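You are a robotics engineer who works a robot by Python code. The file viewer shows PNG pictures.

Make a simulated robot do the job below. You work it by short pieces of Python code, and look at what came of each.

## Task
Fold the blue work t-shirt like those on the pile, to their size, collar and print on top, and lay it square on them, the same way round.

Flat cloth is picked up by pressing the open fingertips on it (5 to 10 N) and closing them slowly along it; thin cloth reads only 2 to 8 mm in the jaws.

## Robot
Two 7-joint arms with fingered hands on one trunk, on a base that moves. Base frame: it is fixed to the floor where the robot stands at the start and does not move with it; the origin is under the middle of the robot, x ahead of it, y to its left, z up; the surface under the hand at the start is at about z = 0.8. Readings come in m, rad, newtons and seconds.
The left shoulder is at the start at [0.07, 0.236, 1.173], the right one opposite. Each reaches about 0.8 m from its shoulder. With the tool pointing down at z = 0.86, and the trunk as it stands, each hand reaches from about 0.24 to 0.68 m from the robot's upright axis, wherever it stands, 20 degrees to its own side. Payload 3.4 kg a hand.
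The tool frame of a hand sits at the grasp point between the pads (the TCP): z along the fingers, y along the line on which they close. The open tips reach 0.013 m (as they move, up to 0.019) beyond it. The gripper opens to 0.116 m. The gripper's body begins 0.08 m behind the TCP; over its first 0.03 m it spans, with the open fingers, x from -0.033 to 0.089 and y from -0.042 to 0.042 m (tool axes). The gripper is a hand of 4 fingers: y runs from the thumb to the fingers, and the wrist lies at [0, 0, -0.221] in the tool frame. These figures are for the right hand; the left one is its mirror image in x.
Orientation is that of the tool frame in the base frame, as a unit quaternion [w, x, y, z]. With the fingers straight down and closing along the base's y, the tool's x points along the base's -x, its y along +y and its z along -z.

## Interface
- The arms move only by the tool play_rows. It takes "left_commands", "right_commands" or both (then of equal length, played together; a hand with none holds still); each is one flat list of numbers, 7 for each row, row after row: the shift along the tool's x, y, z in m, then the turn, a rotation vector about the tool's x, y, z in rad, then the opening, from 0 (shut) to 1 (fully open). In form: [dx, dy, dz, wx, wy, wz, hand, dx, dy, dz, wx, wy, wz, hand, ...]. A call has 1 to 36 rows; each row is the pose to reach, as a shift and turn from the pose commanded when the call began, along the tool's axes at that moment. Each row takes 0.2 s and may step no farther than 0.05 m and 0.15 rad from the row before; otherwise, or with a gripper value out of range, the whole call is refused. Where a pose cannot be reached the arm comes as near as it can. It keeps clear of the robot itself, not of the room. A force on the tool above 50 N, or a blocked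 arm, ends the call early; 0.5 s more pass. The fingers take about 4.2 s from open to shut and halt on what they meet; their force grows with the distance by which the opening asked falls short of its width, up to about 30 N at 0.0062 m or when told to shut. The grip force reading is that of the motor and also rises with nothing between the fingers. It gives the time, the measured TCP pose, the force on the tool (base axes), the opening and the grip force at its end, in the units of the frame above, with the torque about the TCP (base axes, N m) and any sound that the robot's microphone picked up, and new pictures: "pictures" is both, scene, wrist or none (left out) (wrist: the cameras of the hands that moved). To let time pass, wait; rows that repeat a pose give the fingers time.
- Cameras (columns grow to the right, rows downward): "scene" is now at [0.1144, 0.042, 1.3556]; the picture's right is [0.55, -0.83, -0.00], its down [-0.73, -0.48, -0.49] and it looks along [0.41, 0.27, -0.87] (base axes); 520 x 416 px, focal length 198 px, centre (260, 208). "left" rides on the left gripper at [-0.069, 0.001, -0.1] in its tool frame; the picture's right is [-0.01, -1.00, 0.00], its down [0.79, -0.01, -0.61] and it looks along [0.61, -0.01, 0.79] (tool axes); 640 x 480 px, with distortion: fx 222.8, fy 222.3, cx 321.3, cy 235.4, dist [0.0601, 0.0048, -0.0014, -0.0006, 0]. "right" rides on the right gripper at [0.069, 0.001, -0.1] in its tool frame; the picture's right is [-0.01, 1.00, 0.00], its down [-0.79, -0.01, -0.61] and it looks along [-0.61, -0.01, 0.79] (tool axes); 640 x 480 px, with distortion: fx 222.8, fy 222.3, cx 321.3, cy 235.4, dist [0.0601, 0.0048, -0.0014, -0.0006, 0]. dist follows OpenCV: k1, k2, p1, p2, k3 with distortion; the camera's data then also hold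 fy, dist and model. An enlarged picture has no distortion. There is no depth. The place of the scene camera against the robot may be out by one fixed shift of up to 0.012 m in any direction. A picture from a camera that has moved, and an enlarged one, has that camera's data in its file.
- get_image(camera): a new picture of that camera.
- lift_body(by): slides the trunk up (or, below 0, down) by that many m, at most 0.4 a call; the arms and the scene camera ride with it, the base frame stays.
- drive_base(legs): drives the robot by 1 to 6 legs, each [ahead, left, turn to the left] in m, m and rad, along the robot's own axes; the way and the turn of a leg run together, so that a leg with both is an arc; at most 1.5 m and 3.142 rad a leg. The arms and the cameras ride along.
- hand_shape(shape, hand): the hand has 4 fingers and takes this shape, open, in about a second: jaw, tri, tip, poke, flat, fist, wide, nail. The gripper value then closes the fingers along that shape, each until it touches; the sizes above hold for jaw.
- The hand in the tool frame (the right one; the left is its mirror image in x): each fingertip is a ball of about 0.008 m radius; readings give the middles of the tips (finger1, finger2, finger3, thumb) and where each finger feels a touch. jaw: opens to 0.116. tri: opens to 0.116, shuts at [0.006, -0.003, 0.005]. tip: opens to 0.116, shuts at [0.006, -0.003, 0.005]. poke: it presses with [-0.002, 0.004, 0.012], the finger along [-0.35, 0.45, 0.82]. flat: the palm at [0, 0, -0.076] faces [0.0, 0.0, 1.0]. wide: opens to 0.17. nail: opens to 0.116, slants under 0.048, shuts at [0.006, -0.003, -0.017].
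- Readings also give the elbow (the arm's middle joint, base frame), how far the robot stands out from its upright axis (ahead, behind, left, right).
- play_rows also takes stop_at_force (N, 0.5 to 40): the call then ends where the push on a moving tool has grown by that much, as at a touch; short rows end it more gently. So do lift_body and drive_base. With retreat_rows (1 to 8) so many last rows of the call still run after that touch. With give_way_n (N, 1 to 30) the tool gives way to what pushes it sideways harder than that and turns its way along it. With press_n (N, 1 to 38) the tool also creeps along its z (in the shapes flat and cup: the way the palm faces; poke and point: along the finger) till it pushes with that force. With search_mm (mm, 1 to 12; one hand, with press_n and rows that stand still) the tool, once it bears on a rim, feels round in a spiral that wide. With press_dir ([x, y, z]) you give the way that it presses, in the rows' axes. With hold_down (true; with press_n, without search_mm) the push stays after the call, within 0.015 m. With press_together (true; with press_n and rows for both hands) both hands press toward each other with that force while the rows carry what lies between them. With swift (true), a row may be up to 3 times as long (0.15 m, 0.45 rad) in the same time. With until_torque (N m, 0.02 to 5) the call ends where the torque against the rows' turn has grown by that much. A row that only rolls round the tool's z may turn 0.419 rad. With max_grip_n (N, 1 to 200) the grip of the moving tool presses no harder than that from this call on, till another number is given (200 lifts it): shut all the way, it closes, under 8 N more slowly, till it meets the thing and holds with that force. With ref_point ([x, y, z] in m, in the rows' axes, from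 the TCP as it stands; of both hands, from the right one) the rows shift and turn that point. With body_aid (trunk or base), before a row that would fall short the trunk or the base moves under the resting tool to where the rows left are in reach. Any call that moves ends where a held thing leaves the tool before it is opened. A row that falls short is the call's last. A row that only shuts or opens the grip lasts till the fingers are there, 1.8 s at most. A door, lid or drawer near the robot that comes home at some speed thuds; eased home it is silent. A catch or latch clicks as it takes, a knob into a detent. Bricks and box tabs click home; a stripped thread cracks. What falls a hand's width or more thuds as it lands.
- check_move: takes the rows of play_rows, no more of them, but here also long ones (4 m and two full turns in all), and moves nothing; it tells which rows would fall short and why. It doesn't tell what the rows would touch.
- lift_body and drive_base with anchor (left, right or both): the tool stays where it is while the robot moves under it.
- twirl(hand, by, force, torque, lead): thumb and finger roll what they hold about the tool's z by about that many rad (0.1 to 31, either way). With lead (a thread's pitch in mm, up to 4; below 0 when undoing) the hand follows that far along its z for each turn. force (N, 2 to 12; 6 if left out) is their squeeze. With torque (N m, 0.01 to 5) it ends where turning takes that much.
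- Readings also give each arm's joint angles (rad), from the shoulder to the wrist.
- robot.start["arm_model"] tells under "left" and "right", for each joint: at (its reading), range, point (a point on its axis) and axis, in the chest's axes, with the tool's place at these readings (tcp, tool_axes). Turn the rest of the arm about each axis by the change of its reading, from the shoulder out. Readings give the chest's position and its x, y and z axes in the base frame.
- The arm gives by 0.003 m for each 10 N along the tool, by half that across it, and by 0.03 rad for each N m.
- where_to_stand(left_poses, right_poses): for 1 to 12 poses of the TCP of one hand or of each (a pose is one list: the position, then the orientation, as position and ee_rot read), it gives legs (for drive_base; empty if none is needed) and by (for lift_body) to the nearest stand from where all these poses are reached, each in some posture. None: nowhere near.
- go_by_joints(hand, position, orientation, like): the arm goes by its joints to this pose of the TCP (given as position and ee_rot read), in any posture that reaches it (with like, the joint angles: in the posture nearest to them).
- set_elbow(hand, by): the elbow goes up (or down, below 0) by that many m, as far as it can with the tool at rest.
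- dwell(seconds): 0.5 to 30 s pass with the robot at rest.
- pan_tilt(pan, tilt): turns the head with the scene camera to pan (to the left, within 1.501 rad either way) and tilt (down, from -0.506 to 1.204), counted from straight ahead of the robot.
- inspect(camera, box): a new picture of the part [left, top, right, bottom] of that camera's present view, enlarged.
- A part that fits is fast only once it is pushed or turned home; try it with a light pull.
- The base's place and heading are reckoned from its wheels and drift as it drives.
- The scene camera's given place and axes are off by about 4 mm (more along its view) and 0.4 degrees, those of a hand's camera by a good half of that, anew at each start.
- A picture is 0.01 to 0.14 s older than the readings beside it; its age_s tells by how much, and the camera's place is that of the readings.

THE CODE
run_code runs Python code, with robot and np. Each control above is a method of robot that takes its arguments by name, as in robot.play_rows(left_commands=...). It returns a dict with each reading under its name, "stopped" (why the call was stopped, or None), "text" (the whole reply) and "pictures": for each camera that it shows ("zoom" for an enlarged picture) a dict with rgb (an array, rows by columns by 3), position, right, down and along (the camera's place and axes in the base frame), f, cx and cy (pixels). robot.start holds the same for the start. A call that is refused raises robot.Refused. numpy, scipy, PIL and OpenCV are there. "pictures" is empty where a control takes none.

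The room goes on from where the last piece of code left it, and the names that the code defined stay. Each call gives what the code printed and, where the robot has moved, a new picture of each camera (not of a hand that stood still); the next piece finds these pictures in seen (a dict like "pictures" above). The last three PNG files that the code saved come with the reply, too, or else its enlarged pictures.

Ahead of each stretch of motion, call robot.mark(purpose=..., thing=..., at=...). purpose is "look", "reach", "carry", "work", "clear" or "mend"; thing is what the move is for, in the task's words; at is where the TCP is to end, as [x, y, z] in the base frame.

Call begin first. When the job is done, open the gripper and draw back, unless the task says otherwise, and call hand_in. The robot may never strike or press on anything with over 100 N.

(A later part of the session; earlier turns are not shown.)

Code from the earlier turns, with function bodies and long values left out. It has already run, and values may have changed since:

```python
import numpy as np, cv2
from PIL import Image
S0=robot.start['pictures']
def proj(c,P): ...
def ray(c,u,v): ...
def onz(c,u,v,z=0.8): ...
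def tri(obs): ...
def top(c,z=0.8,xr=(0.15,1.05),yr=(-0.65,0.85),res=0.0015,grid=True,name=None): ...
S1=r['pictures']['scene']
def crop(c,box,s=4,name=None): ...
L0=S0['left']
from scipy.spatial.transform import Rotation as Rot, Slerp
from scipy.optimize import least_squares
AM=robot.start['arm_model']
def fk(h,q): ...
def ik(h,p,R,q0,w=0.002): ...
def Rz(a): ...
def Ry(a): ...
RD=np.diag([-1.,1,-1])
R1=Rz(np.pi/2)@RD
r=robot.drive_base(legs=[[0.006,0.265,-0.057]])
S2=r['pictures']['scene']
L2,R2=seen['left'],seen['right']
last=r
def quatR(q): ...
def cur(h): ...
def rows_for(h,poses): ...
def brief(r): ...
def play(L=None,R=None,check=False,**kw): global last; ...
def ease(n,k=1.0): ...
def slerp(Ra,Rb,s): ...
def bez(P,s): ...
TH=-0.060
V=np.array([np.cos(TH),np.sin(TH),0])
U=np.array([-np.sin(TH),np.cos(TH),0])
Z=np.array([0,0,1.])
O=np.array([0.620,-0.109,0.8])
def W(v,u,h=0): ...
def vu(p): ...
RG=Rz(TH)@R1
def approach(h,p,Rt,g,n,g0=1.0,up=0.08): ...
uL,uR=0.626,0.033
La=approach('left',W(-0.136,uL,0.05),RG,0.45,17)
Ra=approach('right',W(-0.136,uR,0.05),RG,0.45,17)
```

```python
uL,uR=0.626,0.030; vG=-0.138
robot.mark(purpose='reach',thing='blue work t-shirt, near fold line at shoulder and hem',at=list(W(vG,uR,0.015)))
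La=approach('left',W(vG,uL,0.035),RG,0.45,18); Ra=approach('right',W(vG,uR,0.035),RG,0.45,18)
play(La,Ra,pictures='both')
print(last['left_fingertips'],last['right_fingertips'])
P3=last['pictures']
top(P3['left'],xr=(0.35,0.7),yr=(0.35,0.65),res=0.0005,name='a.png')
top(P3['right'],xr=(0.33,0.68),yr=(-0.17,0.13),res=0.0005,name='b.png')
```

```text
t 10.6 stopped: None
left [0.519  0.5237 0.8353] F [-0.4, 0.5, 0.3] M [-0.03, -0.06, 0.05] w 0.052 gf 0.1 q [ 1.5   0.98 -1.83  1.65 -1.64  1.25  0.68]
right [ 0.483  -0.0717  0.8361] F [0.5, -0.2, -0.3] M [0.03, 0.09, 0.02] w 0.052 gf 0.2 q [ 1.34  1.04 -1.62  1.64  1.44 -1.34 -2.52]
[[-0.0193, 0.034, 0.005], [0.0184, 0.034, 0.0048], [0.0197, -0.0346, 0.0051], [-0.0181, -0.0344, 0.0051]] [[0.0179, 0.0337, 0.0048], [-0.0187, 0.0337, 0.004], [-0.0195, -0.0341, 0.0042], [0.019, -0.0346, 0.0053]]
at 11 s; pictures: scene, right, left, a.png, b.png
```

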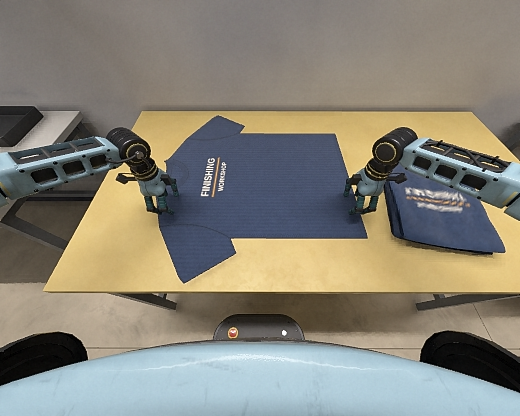

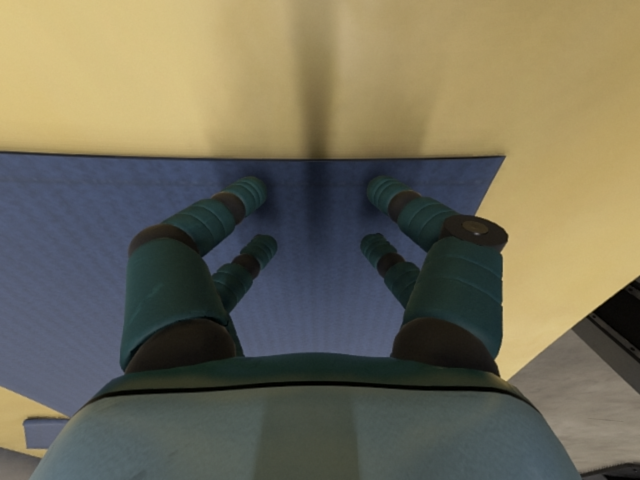

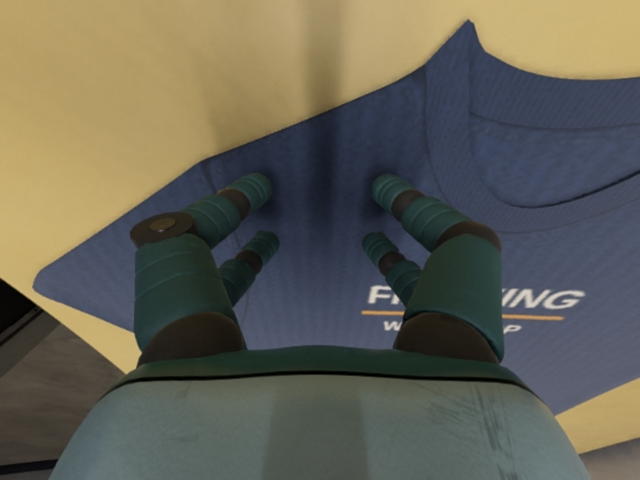

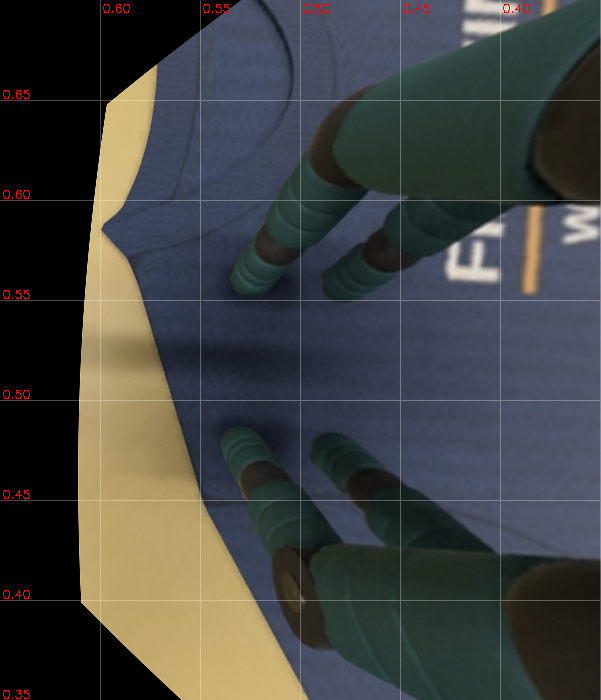

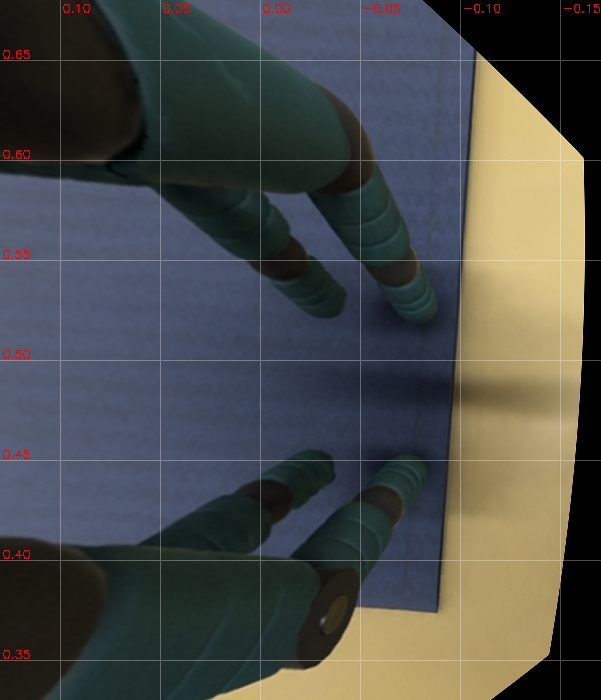

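```python
uR=0.038
def line(h,p,Rt,g,n,g0=None,k=0.6):
    p0,Ra=cur(h); g0=g if g0 is None else g0
    return [(p0+(np.asarray(p)-p0)*s,slerp(Ra,Rt,s),g0+(g-g0)*(i+1)/n) for i,s in enumerate(ease(n,k))]
play(line('left',W(-0.136,uL,0.019),RG,0.45,3),line('right',W(-0.135,uR,0.019),RG,0.45,3))
def still(gs): 
    o=[]
    for g in gs: o+=[0,0,0,0,0,0,float(g)]
    return o
last=robot.play_rows(left_commands=still([0.45]*5),right_commands=still([0.45]*5),press_n=7); print(last['text'])
```

```text
t 11.8 stopped: None
left [0.5222 0.5243 0.8198] F [0.1, 0.2, 0.8] M [-0.01, 0.04, 0.04] w 0.052 gf 0.0 q [ 1.47  0.96 -1.83  1.61 -1.65  1.23  0.67]
right [ 0.4876 -0.0626  0.8183] F [0.3, -0.8, 0.5] M [0.1, 0.05, 0.0] w 0.052 gf 0.0 q [ 1.31  1.   -1.63  1.61  1.41 -1.3  -2.5 ]
time_s: 13.5
left_position: [0.522, 0.5242, 0.8151]
left_ee_rot: [0.001, -0.686, 0.728, -0.001]
left_wrist_force: [0.4, 0.7, 6.7]
left_mean force: [-0.03, 0.69, 3.62]
left_moment: [-0.1, -0.04, 0.03]
left_width: 0.0523
left_finger_force: 0.0
left_shape: jaw
left_fingertips: [[-0.0194, 0.0348, 0.0042], [0.0185, 0.0339, 0.0047], [0.0184, -0.0338, 0.0043], [-0.0181, -0.0344, 0.0051]]
left_joint angles: [1.459, 0.949, -1.836, 1.599, -1.655, 1.213, 0.668]
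left_elbow: [0.289, 0.692, 1.145]
right_position: [0.4875, -0.0626, 0.8146]
right_ee_rot: [0.001, -0.685, 0.728, -0.001]
right_wrist_force: [1.1, -1.1, 8.9]
right_mean force: [0.86, -0.77, 4.61]
right_moment: [0.03, 0.33, 0.04]
right_width: 0.0523
right_finger_force: 0.1
right_shape: jaw
right_fingertips: [[0.0188, 0.034, 0.0043], [-0.0182, 0.0343, 0.0052], [-0.0195, -0.0341, 0.0042], [0.019, -0.0346, 0.0053]]
right_joint angles: [1.3, 0.988, -1.628, 1.595, 1.407, -1.29, -2.505]
right_elbow: [0.226, -0.197, 1.124]
left joints allow a turn about the tool's z of: [3.665, -2.269]
right joints allow a turn about the tool's z of: [5.585, -0.524]
trunk travel left (down, up): [-0.68, 0.26]
robot x, y, heading: [0.0146, 0.2638, -0.059]
stands out: [0.56, 0.26, 0.51, 0.51]
chest position: [0.0162, 0.2642, 1.1723]
chest axes: [[0.9984, -0.0568, -0.0012], [0.0568, 0.9984, 0.0], [0.0012, -0.0001, 1.0]]
head pan, tilt: [-0.002, 1.0]
at 13 s; pictures: scene, right, left
```

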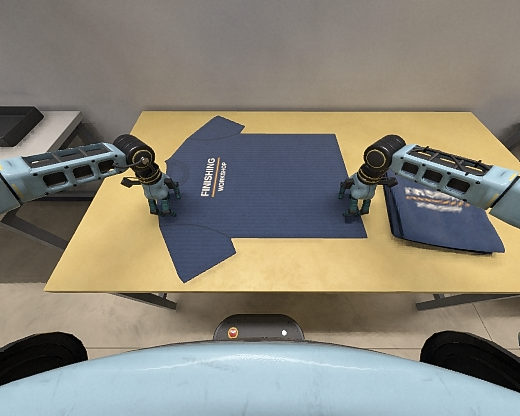

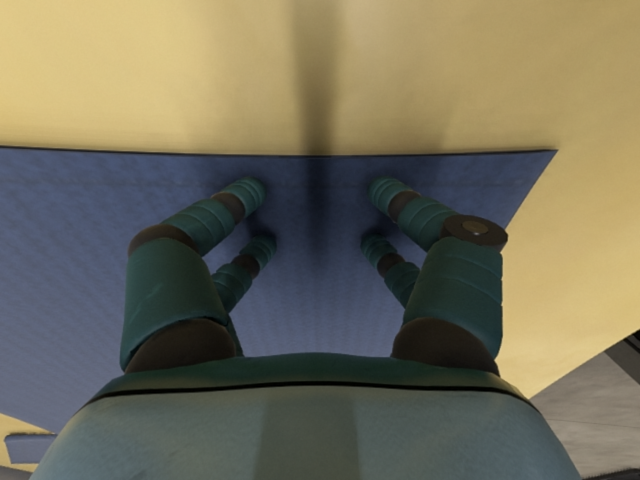

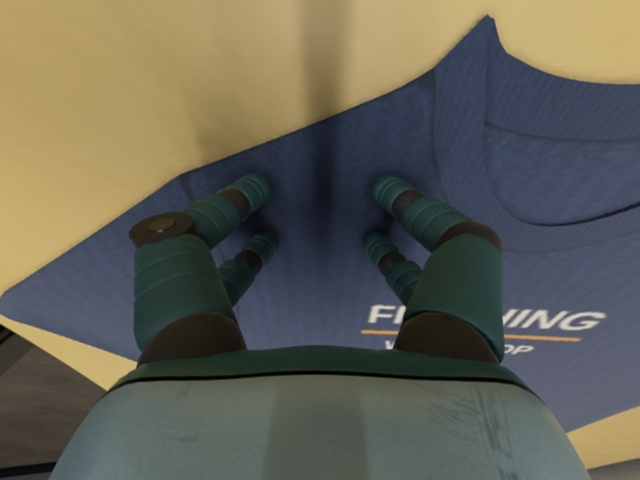

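```python
gs=list(np.linspace(0.45,0,15)[1:])+[0,0,0]
last=robot.play_rows(left_commands=still(gs),right_commands=still(gs),press_n=7); brief(last)
print(last['left_fingertips'],last['right_fingertips'])
print([l for l in last['text'].split('\n') if 'touch' in l])
```

```text
t 21.2 stopped: None
left [0.522  0.5238 0.8134] F [0.4, 0.9, 7.5] M [-0.05, -0.03, 0.03] w 0.0125 gf 30.5 q [ 1.45  0.95 -1.83  1.6  -1.66  1.21  0.67]
right [ 0.4876 -0.0622  0.8133] F [1.0, -0.4, 6.8] M [0.1, 0.0, 0.03] w 0.012 gf 30.1 q [ 1.29  0.99 -1.62  1.6   1.4  -1.28 -2.5 ]
[[-0.0186, 0.0079, 0.0022], [0.0189, 0.008, 0.0016], [0.0191, -0.0078, 0.0024], [-0.0184, -0.0104, 0.0028]] [[0.0191, 0.0095, 0.002], [-0.0193, 0.0086, 0.0036], [-0.0186, -0.0088, 0.0034], [0.0177, -0.0099, 0.0026]]
[]
at 21 s; pictures: scene, right, left
```

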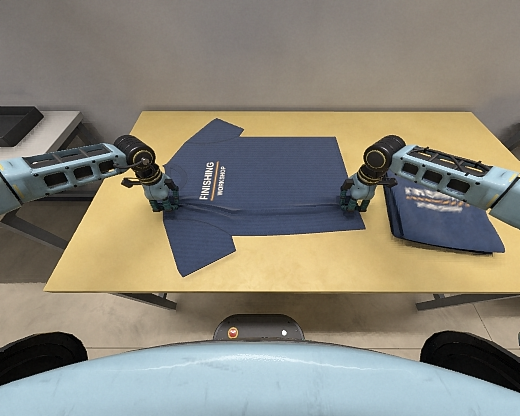

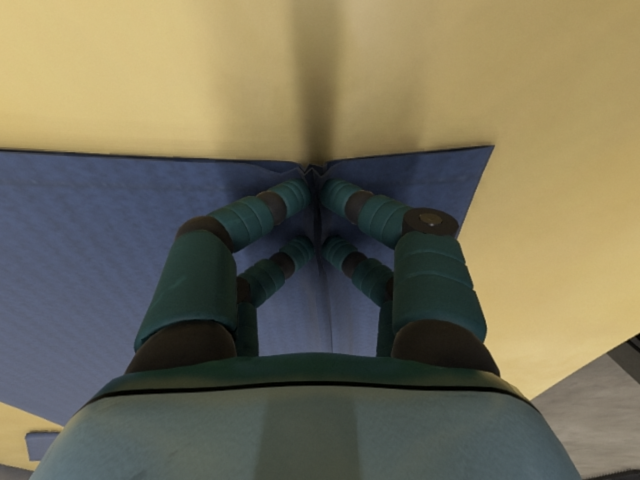

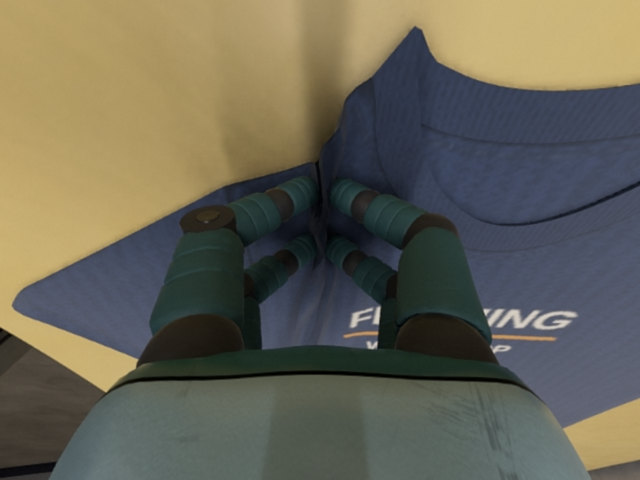

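```python
a=robot.inspect(camera='right',box=[260,130,380,220])['pictures']['zoom']
b=robot.inspect(camera='left',box=[250,120,390,225])['pictures']['zoom']
c=robot.inspect(camera='scene',box=[140,100,390,300])['pictures']['zoom']
```

```text
at 21 s; pictures: 027_zoom.png, 028_zoom.png, 029_zoom.png
```

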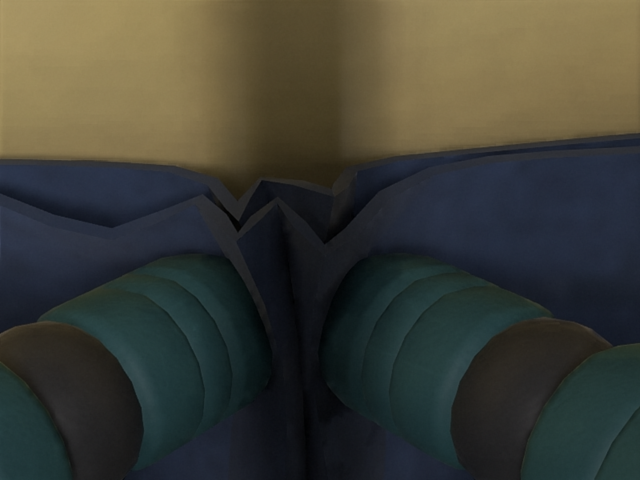

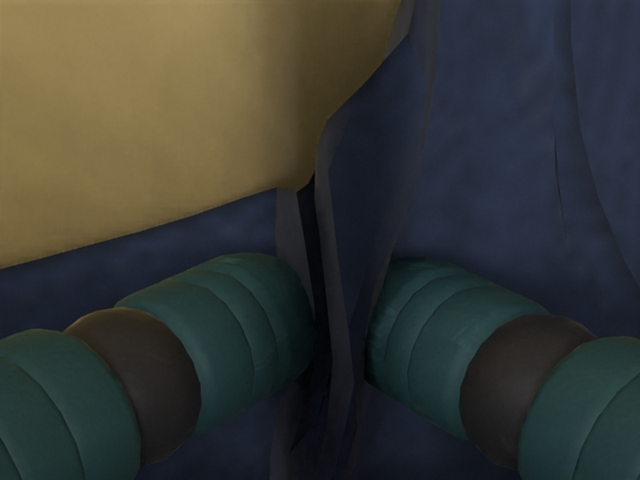

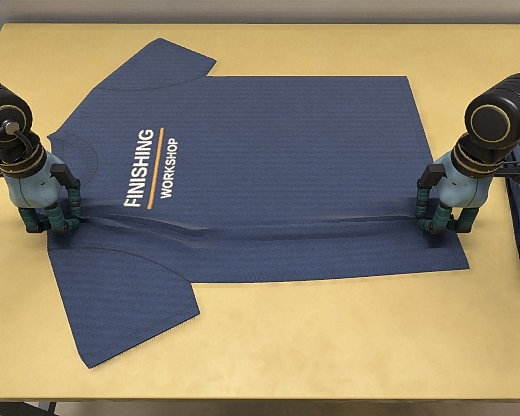

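```python
robot.mark(purpose='work',thing='blue work t-shirt: lift by the near fold line to fold the sides under',at=list(W(-0.28,uR,0.56)))
play(line('left',W(-0.14,uL+0.002,0.13),RG,0,9),line('right',W(-0.14,uR-0.002,0.13),RG,0,9))
```

```text
t 23.6 stopped: None
left [0.5184 0.5259 0.9271] F [-0.4, -0.7, -1.0] M [0.02, -0.04, 0.02] w 0.0125 gf 29.6 q [ 1.63  1.04 -1.71  1.72 -1.55  1.48  0.68]
right [ 0.4833 -0.0645  0.9264] F [0.7, 0.6, -0.8] M [0.03, 0.1, 0.01] w 0.012 gf 29.4 q [ 1.45  1.07 -1.49  1.72  1.51 -1.55 -2.49]
at 24 s; pictures: scene, right, left
```

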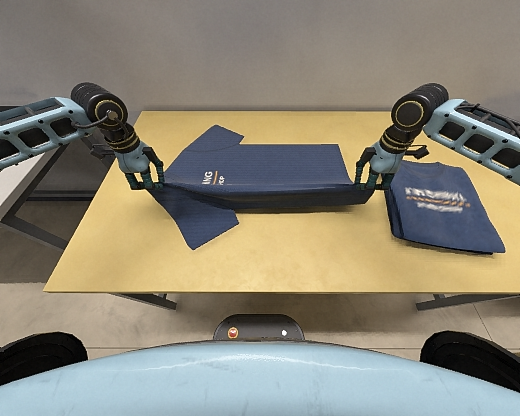

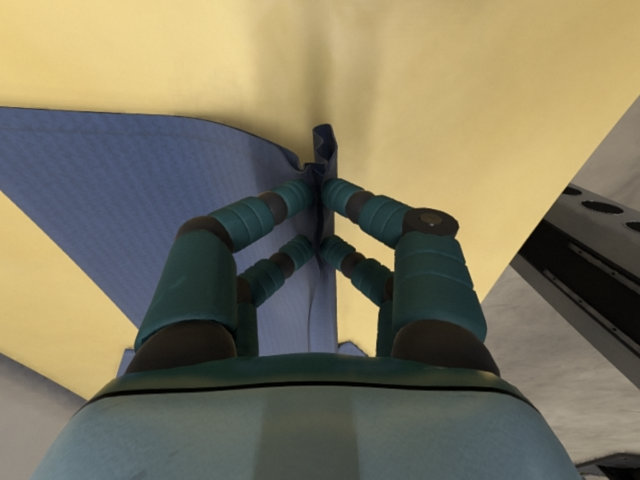

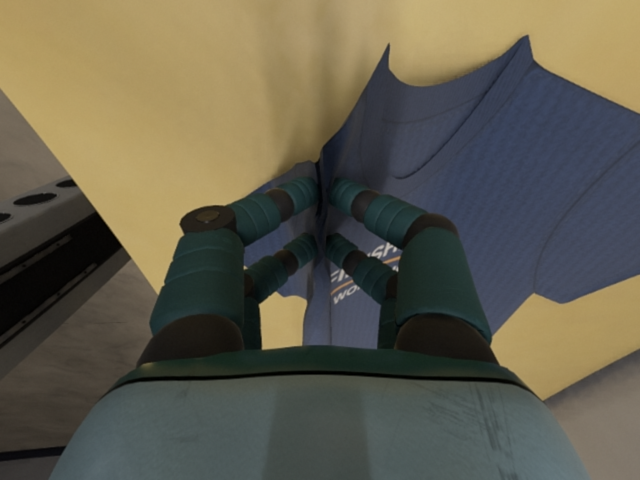

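```python
last=robot.lift_body(by=0.26); brief(last)
uL2,uR2=uL+0.002,uR-0.002
def curve(h,ctrl,Rt,g,n,k=0.7):
    p0,Ra=cur(h)
    return [(bez([p0]+list(ctrl),s),slerp(Ra,Rt,s),g) for s in ease(n,k)]
La=curve('left',[W(-0.20,uL2,0.52),W(-0.31,uL2,0.53)],RG,0,14); Ra=curve('right',[W(-0.20,uR2,0.52),W(-0.31,uR2,0.53)],RG,0,14)
c=play(La,Ra,check=True)
if c['text'].startswith('every row'): play(La,Ra)
```

```text
t 27.8 stopped: None
left [0.5189 0.5258 1.1862] F [-0.6, -0.4, -1.0] M [-0.04, -0.05, 0.01] w 0.0125 gf 29.9 q [ 1.65  1.04 -1.74  1.72 -1.54  1.47  0.68]
right [ 0.4835 -0.0645  1.1865] F [0.4, 0.5, -1.2] M [0.03, 0.05, -0.01] w 0.012 gf 30.0 q [ 1.48  1.08 -1.52  1.73  1.52 -1.54 -2.49]
every row is in reach
left fingertips at the last pose, as now bent (base frame): [[0.34, 0.556, 1.328], [0.338, 0.518, 1.328], [0.354, 0.517, 1.328], [0.358, 0.554, 1.327]]
right fingertips at the last pose, as now bent (base frame): [[0.302, -0.073, 1.328], [0.305, -0.035, 1.328], [0.323, -0.036, 1.327], [0.32, -0.073, 1.328]]
t 31.3 stopped: None
left [0.3474 0.5363 1.3303] F [-0.1, -1.0, -0.9] M [0.05, 0.01, 0.03] w 0.0125 gf 30.4 q [ 1.91  1.47 -1.46  2.35 -1.22  1.86  0.93]
right [ 0.3119 -0.0542  1.33  ] F [0.5, 0.7, -0.8] M [0.03, 0.09, 0.0] w 0.012 gf 29.9 q [ 1.69  1.5  -1.23  2.35  1.9  -1.89 -2.24]
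at 31 s; pictures: scene, right, left
```

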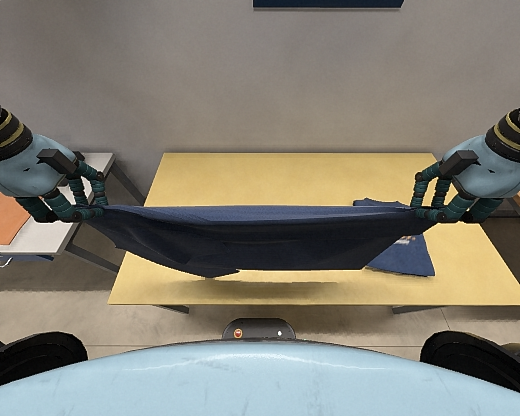

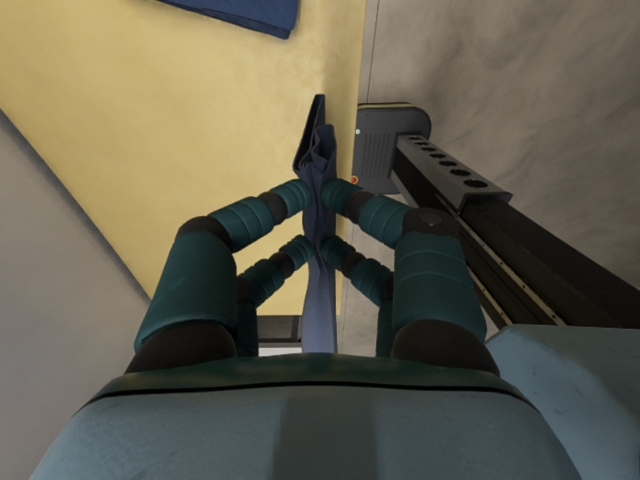

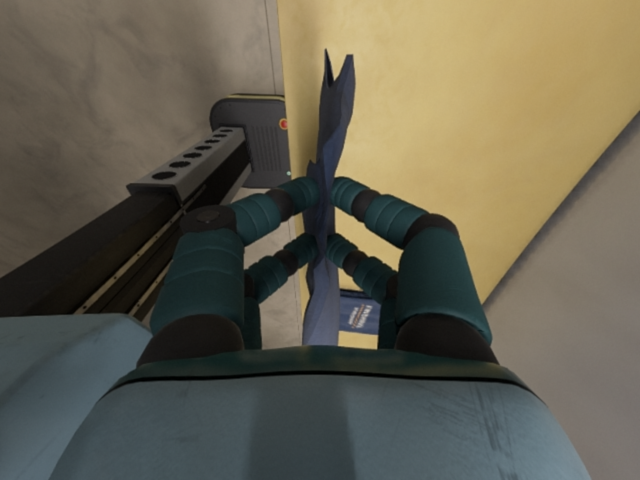

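```python
SOFF=np.array([-0.003,-0.010,0])
def sc(c):
    d=dict(c); d['position']=c['position']+SOFF; return d
def onv(c,u,v,vv):
    d=ray(c,u,v); t=(vv-vu(c['position'])[0])/(d@V); return c['position']+d*t
z=sc(robot.inspect(camera='scene',box=[90,170,440,330])['pictures']['zoom'])
S=sc(seen['scene'])
for px in ((213,277),(241,271),(300,269),(362,268),(116,247)): print(px,vu(onv(S,*px,-0.31)))
print(vu(S['position']))
```

```text
(213, 277) [-0.31    0.5098  0.0242]
(241, 271) [-0.31    0.3938  0.1111]
(300, 269) [-0.31    0.1904  0.1376]
(362, 268) [-0.31   -0.0153  0.1509]
(116, 247) [-0.31    0.697   0.3362]
[-0.4998  0.3264  0.8198]
at 33 s; pictures: 036_zoom.png
```

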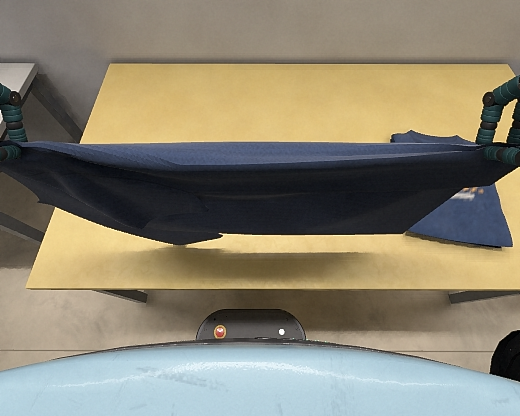

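```python
robot.mark(purpose='work',thing='blue work t-shirt: lay the far side and sleeve down',at=list(W(-0.025,uR2,0.262)))
La=curve('left',[W(-0.18,uL2,0.43),W(-0.025,uL2,0.262)],RG,0,24,0.6); Ra=curve('right',[W(-0.18,uR2,0.43),W(-0.025,uR2,0.262)],RG,0,24,0.6)
c=play(La,Ra,check=True)
if c['text'].startswith('every row'): 
    play(La,Ra)
    z=sc(robot.inspect(camera='scene',box=[130,140,390,310])['pictures']['zoom'])
```

```text
every row is in reach
left fingertips at the last pose, as now bent (base frame): [[0.625, 0.54, 1.06], [0.623, 0.502, 1.06], [0.639, 0.501, 1.06], [0.643, 0.539, 1.059]]
right fingertips at the last pose, as now bent (base frame): [[0.586, -0.089, 1.059], [0.589, -0.051, 1.059], [0.607, -0.052, 1.058], [0.605, -0.089, 1.059]]
t 38.8 stopped: None
left [0.6326 0.52   1.0611] F [-0.2, -0.4, -0.4] M [-0.02, 0.01, 0.01] w 0.0125 gf 29.8 q [ 1.37  0.53 -1.75  0.83 -1.51  1.25  0.3 ]
right [ 0.5966 -0.0711  1.0611] F [0.6, 0.4, -0.4] M [0.04, 0.1, -0.01] w 0.012 gf 30.0 q [ 1.29  0.56 -1.56  0.84  1.48 -1.31 -2.85]
at 39 s; pictures: scene, right, left, 039_zoom.png
```

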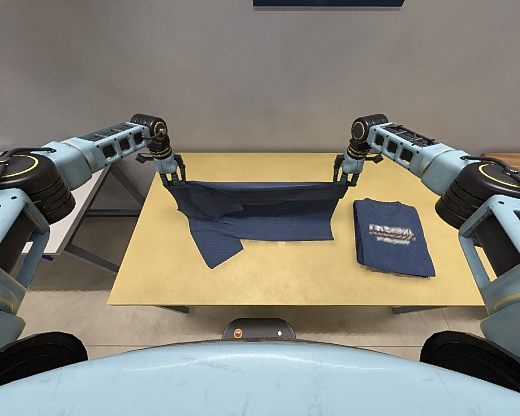

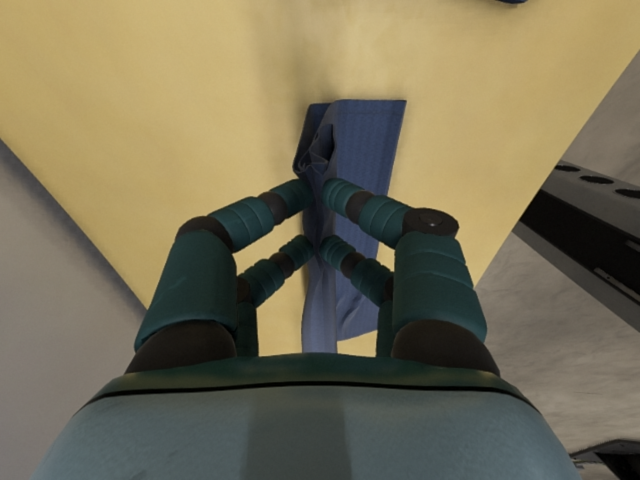

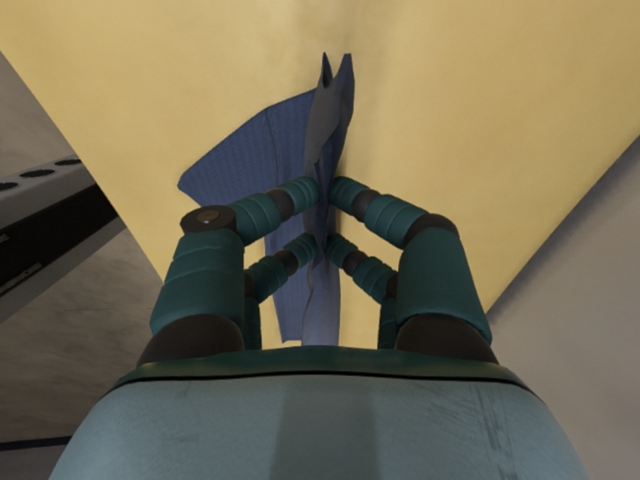

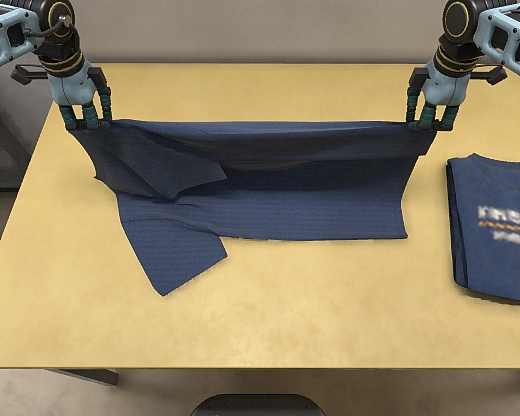

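```python
def topvu(c,h=0.003,vr=(-0.42,0.1),ur=(-0.08,0.78),res=0.0008,name=None,st=0.05,frame=None):
    O_,V_,U_=frame if frame else (O,V,U)
    vs=np.arange(vr[1],vr[0],-res); us=np.arange(ur[1],ur[0],-res)
    A,B=np.meshgrid(vs,us,indexing='ij')
    P=O_+A[...,None]*V_+B[...,None]*U_+Z*h
    uv=proj(c,P).astype(np.float32)
    im=cv2.remap(np.ascontiguousarray(c['rgb']),uv[...,0],uv[...,1],cv2.INTER_CUBIC)
    im=(255*(im/255.)**0.75).astype(np.uint8); ov=im.copy()
    for x in np.arange(np.ceil(vr[0]/st)*st,vr[1],st):
        r_=int(round((vr[1]-x)/res)); cv2.line(ov,(0,r_),(im.shape[1],r_),(255,255,255),1)
        for t in (im,ov): cv2.putText(t,'%.2f'%x,(2,r_-2),0,0.4,(255,0,0),1)
    for y in np.arange(np.ceil(ur[0]/st)*st,ur[1],st):
        q=int(round((ur[1]-y)/res)); cv2.line(ov,(q,0),(q,im.shape[0]),(255,255,255),1)
        for t in (im,ov): cv2.putText(t,'%.2f'%y,(q+2,12),0,0.4,(255,0,0),1)
    im=cv2.addWeighted(im,0.75,ov,0.25,0)
    if name: Image.fromarray(im).save(name)
    return im
topvu(z,name='a.png')
Lc,Rc=seen['left'],seen['right']
print('hem corner',vu(onz(Rc,406,100,0.803)),'sleeve tip',vu(onz(Lc,178,186,0.803)),'shoulder',vu(onz(Lc,266,108,0.803)),'hem corner L',vu(onz(Lc,282,341,0.803)),'sleeve low R',vu(onz(Rc,338,341,0.803)))
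zp2=sc(robot.inspect(camera='scene',box=[335,185,455,290])['pictures']['zoom'])
top(zp2,z=0.833,xr=(0.25,0.75),yr=(-0.58,-0.08),res=0.0006,name='b.png')
```

```text
hem corner [-0.1414  0.0106  0.003 ] sleeve tip [-0.2667  0.5254  0.003 ] shoulder [-0.1015  0.6444  0.003 ] hem corner L [-0.1425  0.0045  0.003 ] sleeve low R [-0.072   0.6552  0.003 ]
at 40 s; pictures: a.png, b.png
```

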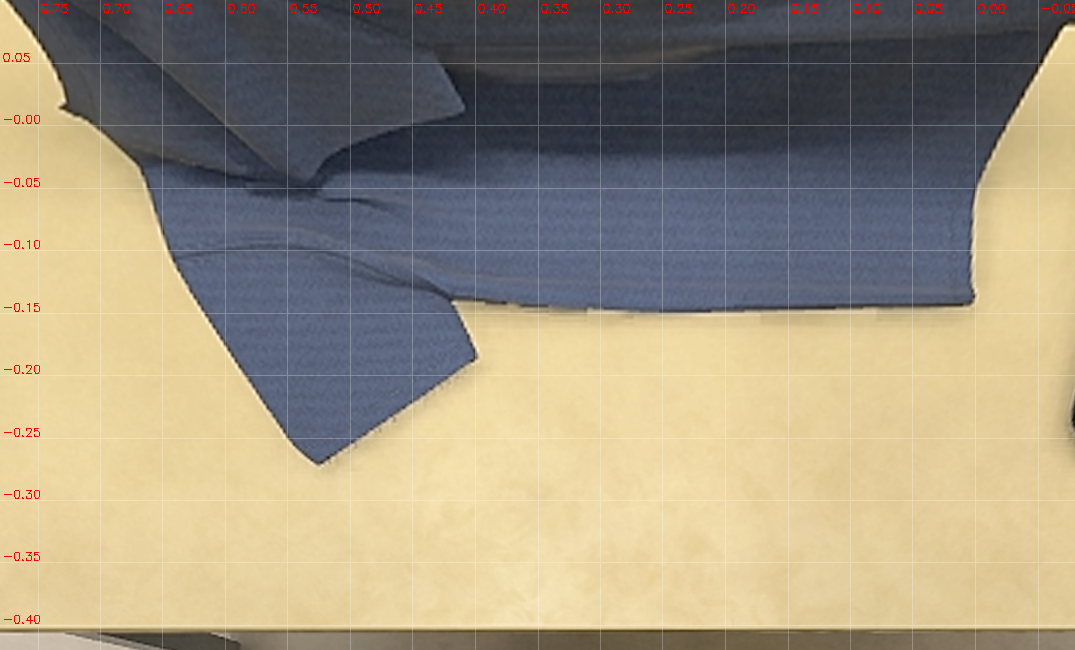

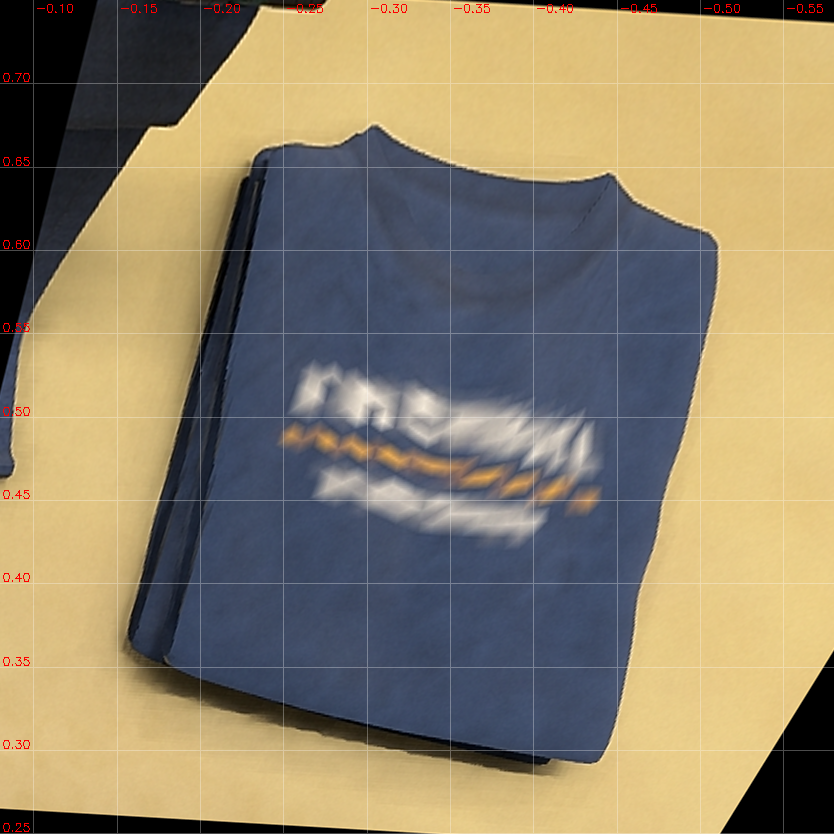

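```python
def Rtilt(t): return Rot.from_rotvec(-U*t).as_matrix()@RG
print(Rtilt(0.5)[:,2])
def chest():
    return np.array(last['chest position']),np.array(last['chest axes']).T
def sim(h,poses,dz=0,every=3,q=None):
    cp,cR=chest(); cp=cp+Z*dz
    q=np.array(last[h+'_joint angles']) if q is None else q
    for i,(p,R,g) in enumerate(poses):
        q,e=ik(h,cR.T@(p-cp),cR.T@R,q)
        if i%every==0 or i==len(poses)-1: print(h,i,q.round(2),round(e,4))
    return q
print(fk('left',last['left_joint angles'])[0],chest()[1].T@(cur('left')[0]-chest()[0]))
for dz in (0,-0.26):
  for h,u in (('left',uL2),('right',uR2)):
    sim(h,curve(h,[W(-0.16,u,0.17),W(-0.275,u,0.03)],Rtilt(0.6),0,21,0.6),dz,every=5)
```

```text
[ 0.4786 -0.0287 -0.8776]
[ 0.5967  0.289  -0.3664] [ 0.5986  0.2905 -0.369 ]
left 0 [ 1.37  0.56 -1.75  0.87 -1.52  1.22  0.32] 0.0
left 5 [ 1.33  0.82 -1.83  1.36 -1.74  0.99  0.62] 0.0
left 10 [ 1.14  1.   -1.91  1.69 -2.31  0.74  1.1 ] 0.0
left 15 [-0.32  0.57 -0.26  1.69 -2.81  0.76  0.36] 0.0113
left 20 [-0.34 -0.33  0.52  1.56 -2.73  0.64 -0.9 ] 0.0
right 0 [ 1.28  0.58 -1.56  0.89  1.47 -1.29 -2.82] 0.0
right 5 [ 1.18  0.85 -1.62  1.36  1.3  -1.08 -2.55] 0.0
right 10 [ 0.97  1.05 -1.7   1.69  0.81 -0.79 -2.13] 0.0
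right 15 [ 0.6   1.06 -1.65  1.71  0.06 -0.65 -1.58] 0.0
right 20 [ 0.36  0.97 -1.58  1.56 -0.42 -0.64 -1.22] 0.0
left 0 [ 1.81  0.62 -1.65  0.99 -1.44  1.71  0.36] 0.0
left 5 [ 1.79  0.96 -1.67  1.57 -1.52  1.54  0.61] 0.0
left 10 [ 1.7   1.32 -1.75  2.14 -1.81  1.29  0.86] 0.0
left 15 [ 1.5   1.58 -1.93  2.46 -2.36  1.04  1.1 ] 0.0021
left 20 [ 1.76  1.65 -2.52  2.46 -2.81  0.86  1.29] 0.0166
right 0 [ 1.72  0.64 -1.46  1.    1.56 -1.79 -2.78] 0.0
right 5 [ 1.63  0.98 -1.45  1.58  1.53 -1.63 -2.54] 0.0
right 10 [ 1.49  1.35 -1.52  2.14  1.31 -1.34 -2.31] 0.0
right 15 [ 1.29  1.61 -1.72  2.46  0.79 -1.03 -2.06] 0.0021
right 20 [ 1.36  1.66 -2.13  2.46  0.3  -0.82 -1.82] 0.0163
at 40 s; pictures: none, as the robot has not moved
```

```python
for t in (0.3,0.4,0.5):
    La=curve('left',[W(-0.16,uL2,0.17),W(-0.275,uL2,0.028)],Rtilt(t),0,21,0.6); Ra=curve('right',[W(-0.16,uR2,0.17),W(-0.275,uR2,0.028)],Rtilt(t),0,21,0.6)
    print(t); play(La,Ra,check=True); sim('left',La,0,every=10); sim('right',Ra,0,every=10)
```

```text
0.3
every row is in reach
left fingertips at the last pose, as now bent (base frame): [[0.377, 0.555, 0.824], [0.375, 0.517, 0.824], [0.39, 0.516, 0.829], [0.395, 0.554, 0.828]]
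right fingertips at the last pose, as now bent (base frame): [[0.338, -0.074, 0.823], [0.341, -0.036, 0.824], [0.359, -0.037, 0.828], [0.355, -0.074, 0.829]]
left 0 [ 1.36  0.55 -1.75  0.86 -1.52  1.23  0.31] 0.0
left 10 [ 1.2   0.93 -1.92  1.58 -2.    0.82  0.87] 0.0
left 20 [ 0.65  0.94 -1.78  1.56 -2.81  0.61  1.42] 0.0001
right 0 [ 1.28  0.58 -1.56  0.87  1.48 -1.3  -2.83] 0.0
right 10 [ 1.03  0.98 -1.7   1.58  1.08 -0.9  -2.34] 0.0
right 20 [ 0.61  0.96 -1.72  1.56  0.33 -0.6  -1.76] 0.0
0.4
left hand would fall short: row 19, 20, 21 (row 19: joint 5 at its end (1 is at the shoulder); short by 0.01 m and 0.017 rad; another posture of the arm reaches the last pose; with body_aid the robot looks for a place from which the rows are in reach)
left fingertips at the last pose, as now bent (base frame): [[0.378, 0.555, 0.823], [0.376, 0.517, 0.823], [0.39, 0.516, 0.83], [0.395, 0.554, 0.83]]
right fingertips at the last pose, as now bent (base frame): [[0.338, -0.074, 0.823], [0.342, -0.036, 0.823], [0.359, -0.037, 0.829], [0.355, -0.074, 0.83]]
left 0 [ 1.36  0.55 -1.75  0.86 -1.52  1.23  0.32] 0.0
left 10 [ 1.18  0.96 -1.93  1.62 -2.1   0.79  0.94] 0.0
left 20 [-0.3   0.57 -0.36  1.56 -2.81  0.7   0.39] 0.0104
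right 0 [ 1.28  0.58 -1.56  0.88  1.47 -1.29 -2.83] 0.0
right 10 [ 1.02  1.   -1.7   1.62  1.   -0.86 -2.27] 0.0
right 20 [ 0.52  0.98 -1.66  1.57  0.07 -0.6  -1.58] 0.0
0.5
left hand would fall short: row 17, 18, 19, 20, 21 (row 17: joint 5 at its end (1 is at the shoulder); short by 0.015 m and 0.017 rad; another posture of the arm reaches the last pose; with body_aid the robot looks for a place from which the rows are in reach)
left fingertips at the last pose, as now bent (base frame): [[0.378, 0.555, 0.823], [0.376, 0.517, 0.823], [0.39, 0.516, 0.83], [0.395, 0.554, 0.831]]
right fingertips at the last pose, as now bent (base frame): [[0.339, -0.074, 0.822], [0.342, -0.036, 0.823], [0.358, -0.037, 0.83], [0.355, -0.074, 0.831]]
left 0 [ 1.36  0.55 -1.75  0.87 -1.52  1.23  0.32] 0.0
left 10 [ 1.17  0.98 -1.92  1.66 -2.2   0.76  1.02] 0.0
left 20 [-0.37 -0.19  0.38  1.56 -2.81  0.7  -0.64] 0.0074
right 0 [ 1.28  0.58 -1.56  0.88  1.47 -1.29 -2.82] 0.0
right 10 [ 1.    1.03 -1.7   1.66  0.91 -0.82 -2.2 ] 0.0
right 20 [ 0.43  0.98 -1.61  1.57 -0.18 -0.61 -1.4 ] 0.0
at 40 s; pictures: scene
```

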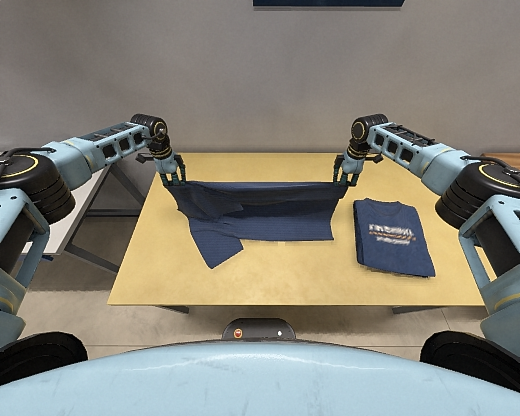

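```python
robot.mark(purpose='work',thing='blue work t-shirt: lay the body over, near side tucked under',at=list(W(-0.275,uR2,0.025)))
La=curve('left',[W(-0.15,uL2,0.175),W(-0.252,uL2,0.065)],Rtilt(0.25),0,22,0.6); Ra=curve('right',[W(-0.15,uR2,0.175),W(-0.252,uR2,0.065)],Rtilt(0.25),0,22,0.6)
play(La,Ra)
z=sc(robot.inspect(camera='scene',box=[130,170,390,310])['pictures']['zoom'])
Image.fromarray(z['rgb']).resize((1040,832),Image.LANCZOS).save('z.png')
topvu(z,h=0.008,name='a.png')
```

```text
t 45.1 stopped: None
left [0.4058 0.5335 0.8654] F [0.9, -0.5, -0.3] M [0.01, 0.19, 0.03] w 0.0125 gf 29.8 q [ 0.93  0.96 -1.99  1.65 -2.58  0.64  1.35]
right [ 0.37   -0.057   0.8654] F [1.6, 1.2, 0.3] M [-0.11, 0.27, 0.01] w 0.012 gf 29.6 q [ 0.78  1.01 -1.79  1.65  0.57 -0.66 -1.91]
at 45 s; pictures: scene, right, left, z.png, a.png
```

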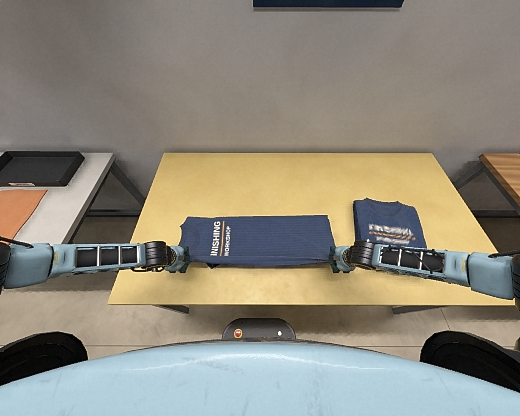

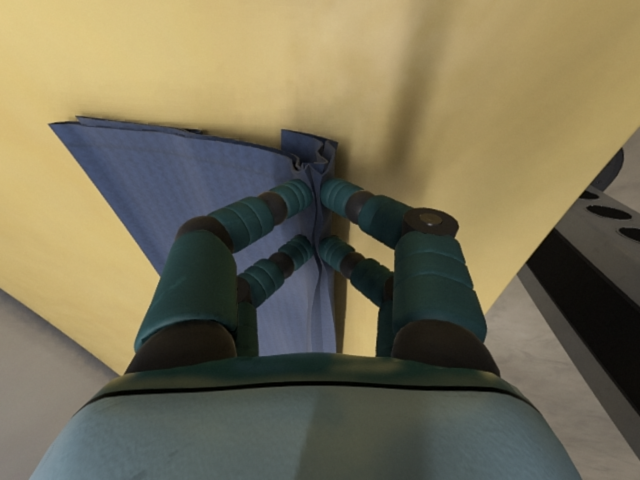

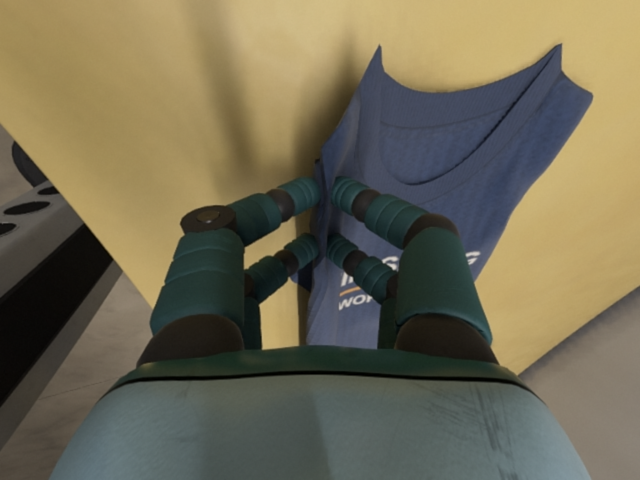

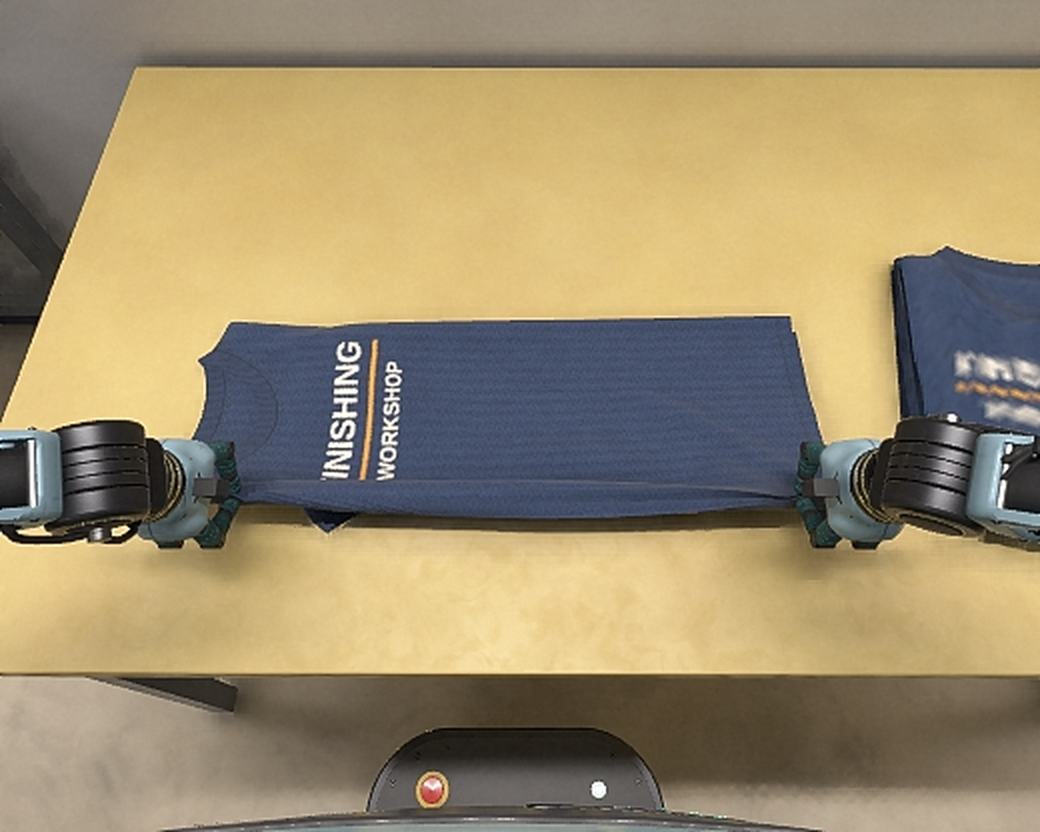

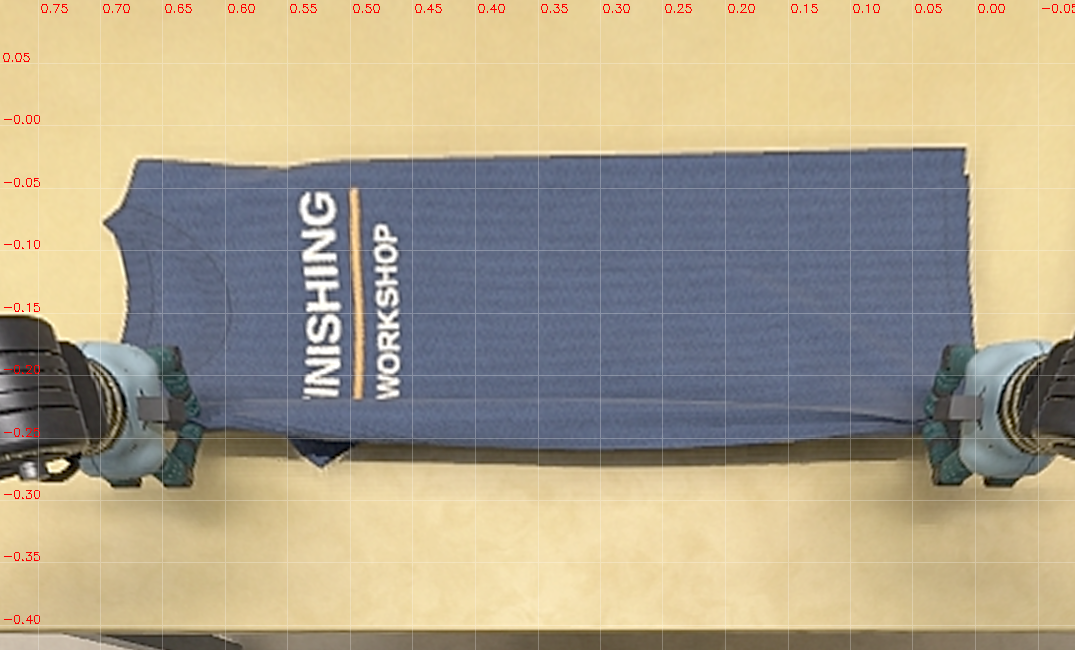

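```python
La=curve('left',[W(-0.285,uL2,0.06),W(-0.287,uL2,0.028)],Rtilt(0.24),0,8,0.6); Ra=curve('right',[W(-0.285,uR2,0.06),W(-0.287,uR2,0.028)],Rtilt(0.24),0,8,0.6)
c=play(La,Ra,check=True)
if c['text'].startswith('every row'):
    play(La,Ra)
    z=sc(robot.inspect(camera='scene',box=[150,180,370,300])['pictures']['zoom'])
    topvu(z,h=0.008,name='a.png')
    a=robot.inspect(camera='right',box=[0,60,400,300])['pictures']['zoom']; Image.fromarray((255*(a['rgb']/255.)**0.7).astype(np.uint8)).save('b.png')
    a=robot.inspect(camera='left',box=[240,20,640,320])['pictures']['zoom']; Image.fromarray((255*(a['rgb']/255.)**0.7).astype(np.uint8)).save('c.png')
```

```text
every row is in reach
left fingertips at the last pose, as now bent (base frame): [[0.365, 0.555, 0.824], [0.363, 0.517, 0.824], [0.379, 0.516, 0.828], [0.383, 0.554, 0.827]]
right fingertips at the last pose, as now bent (base frame): [[0.327, -0.074, 0.823], [0.33, -0.037, 0.824], [0.347, -0.038, 0.827], [0.345, -0.075, 0.828]]
t 48.8 stopped: None
left [0.3714 0.5353 0.8283] F [0.9, -0.5, 0.3] M [0.04, 0.2, 0.02] w 0.0125 gf 29.8 q [ 0.79  0.92 -1.96  1.57 -2.73  0.6   1.46]
right [ 0.3361 -0.056   0.8282] F [1.0, 1.3, -0.2] M [-0.13, 0.15, 0.0] w 0.012 gf 30.0 q [ 0.66  0.97 -1.79  1.57  0.42 -0.6  -1.79]
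at 49 s; pictures: scene, right, left, a.png, b.png, c.png
```

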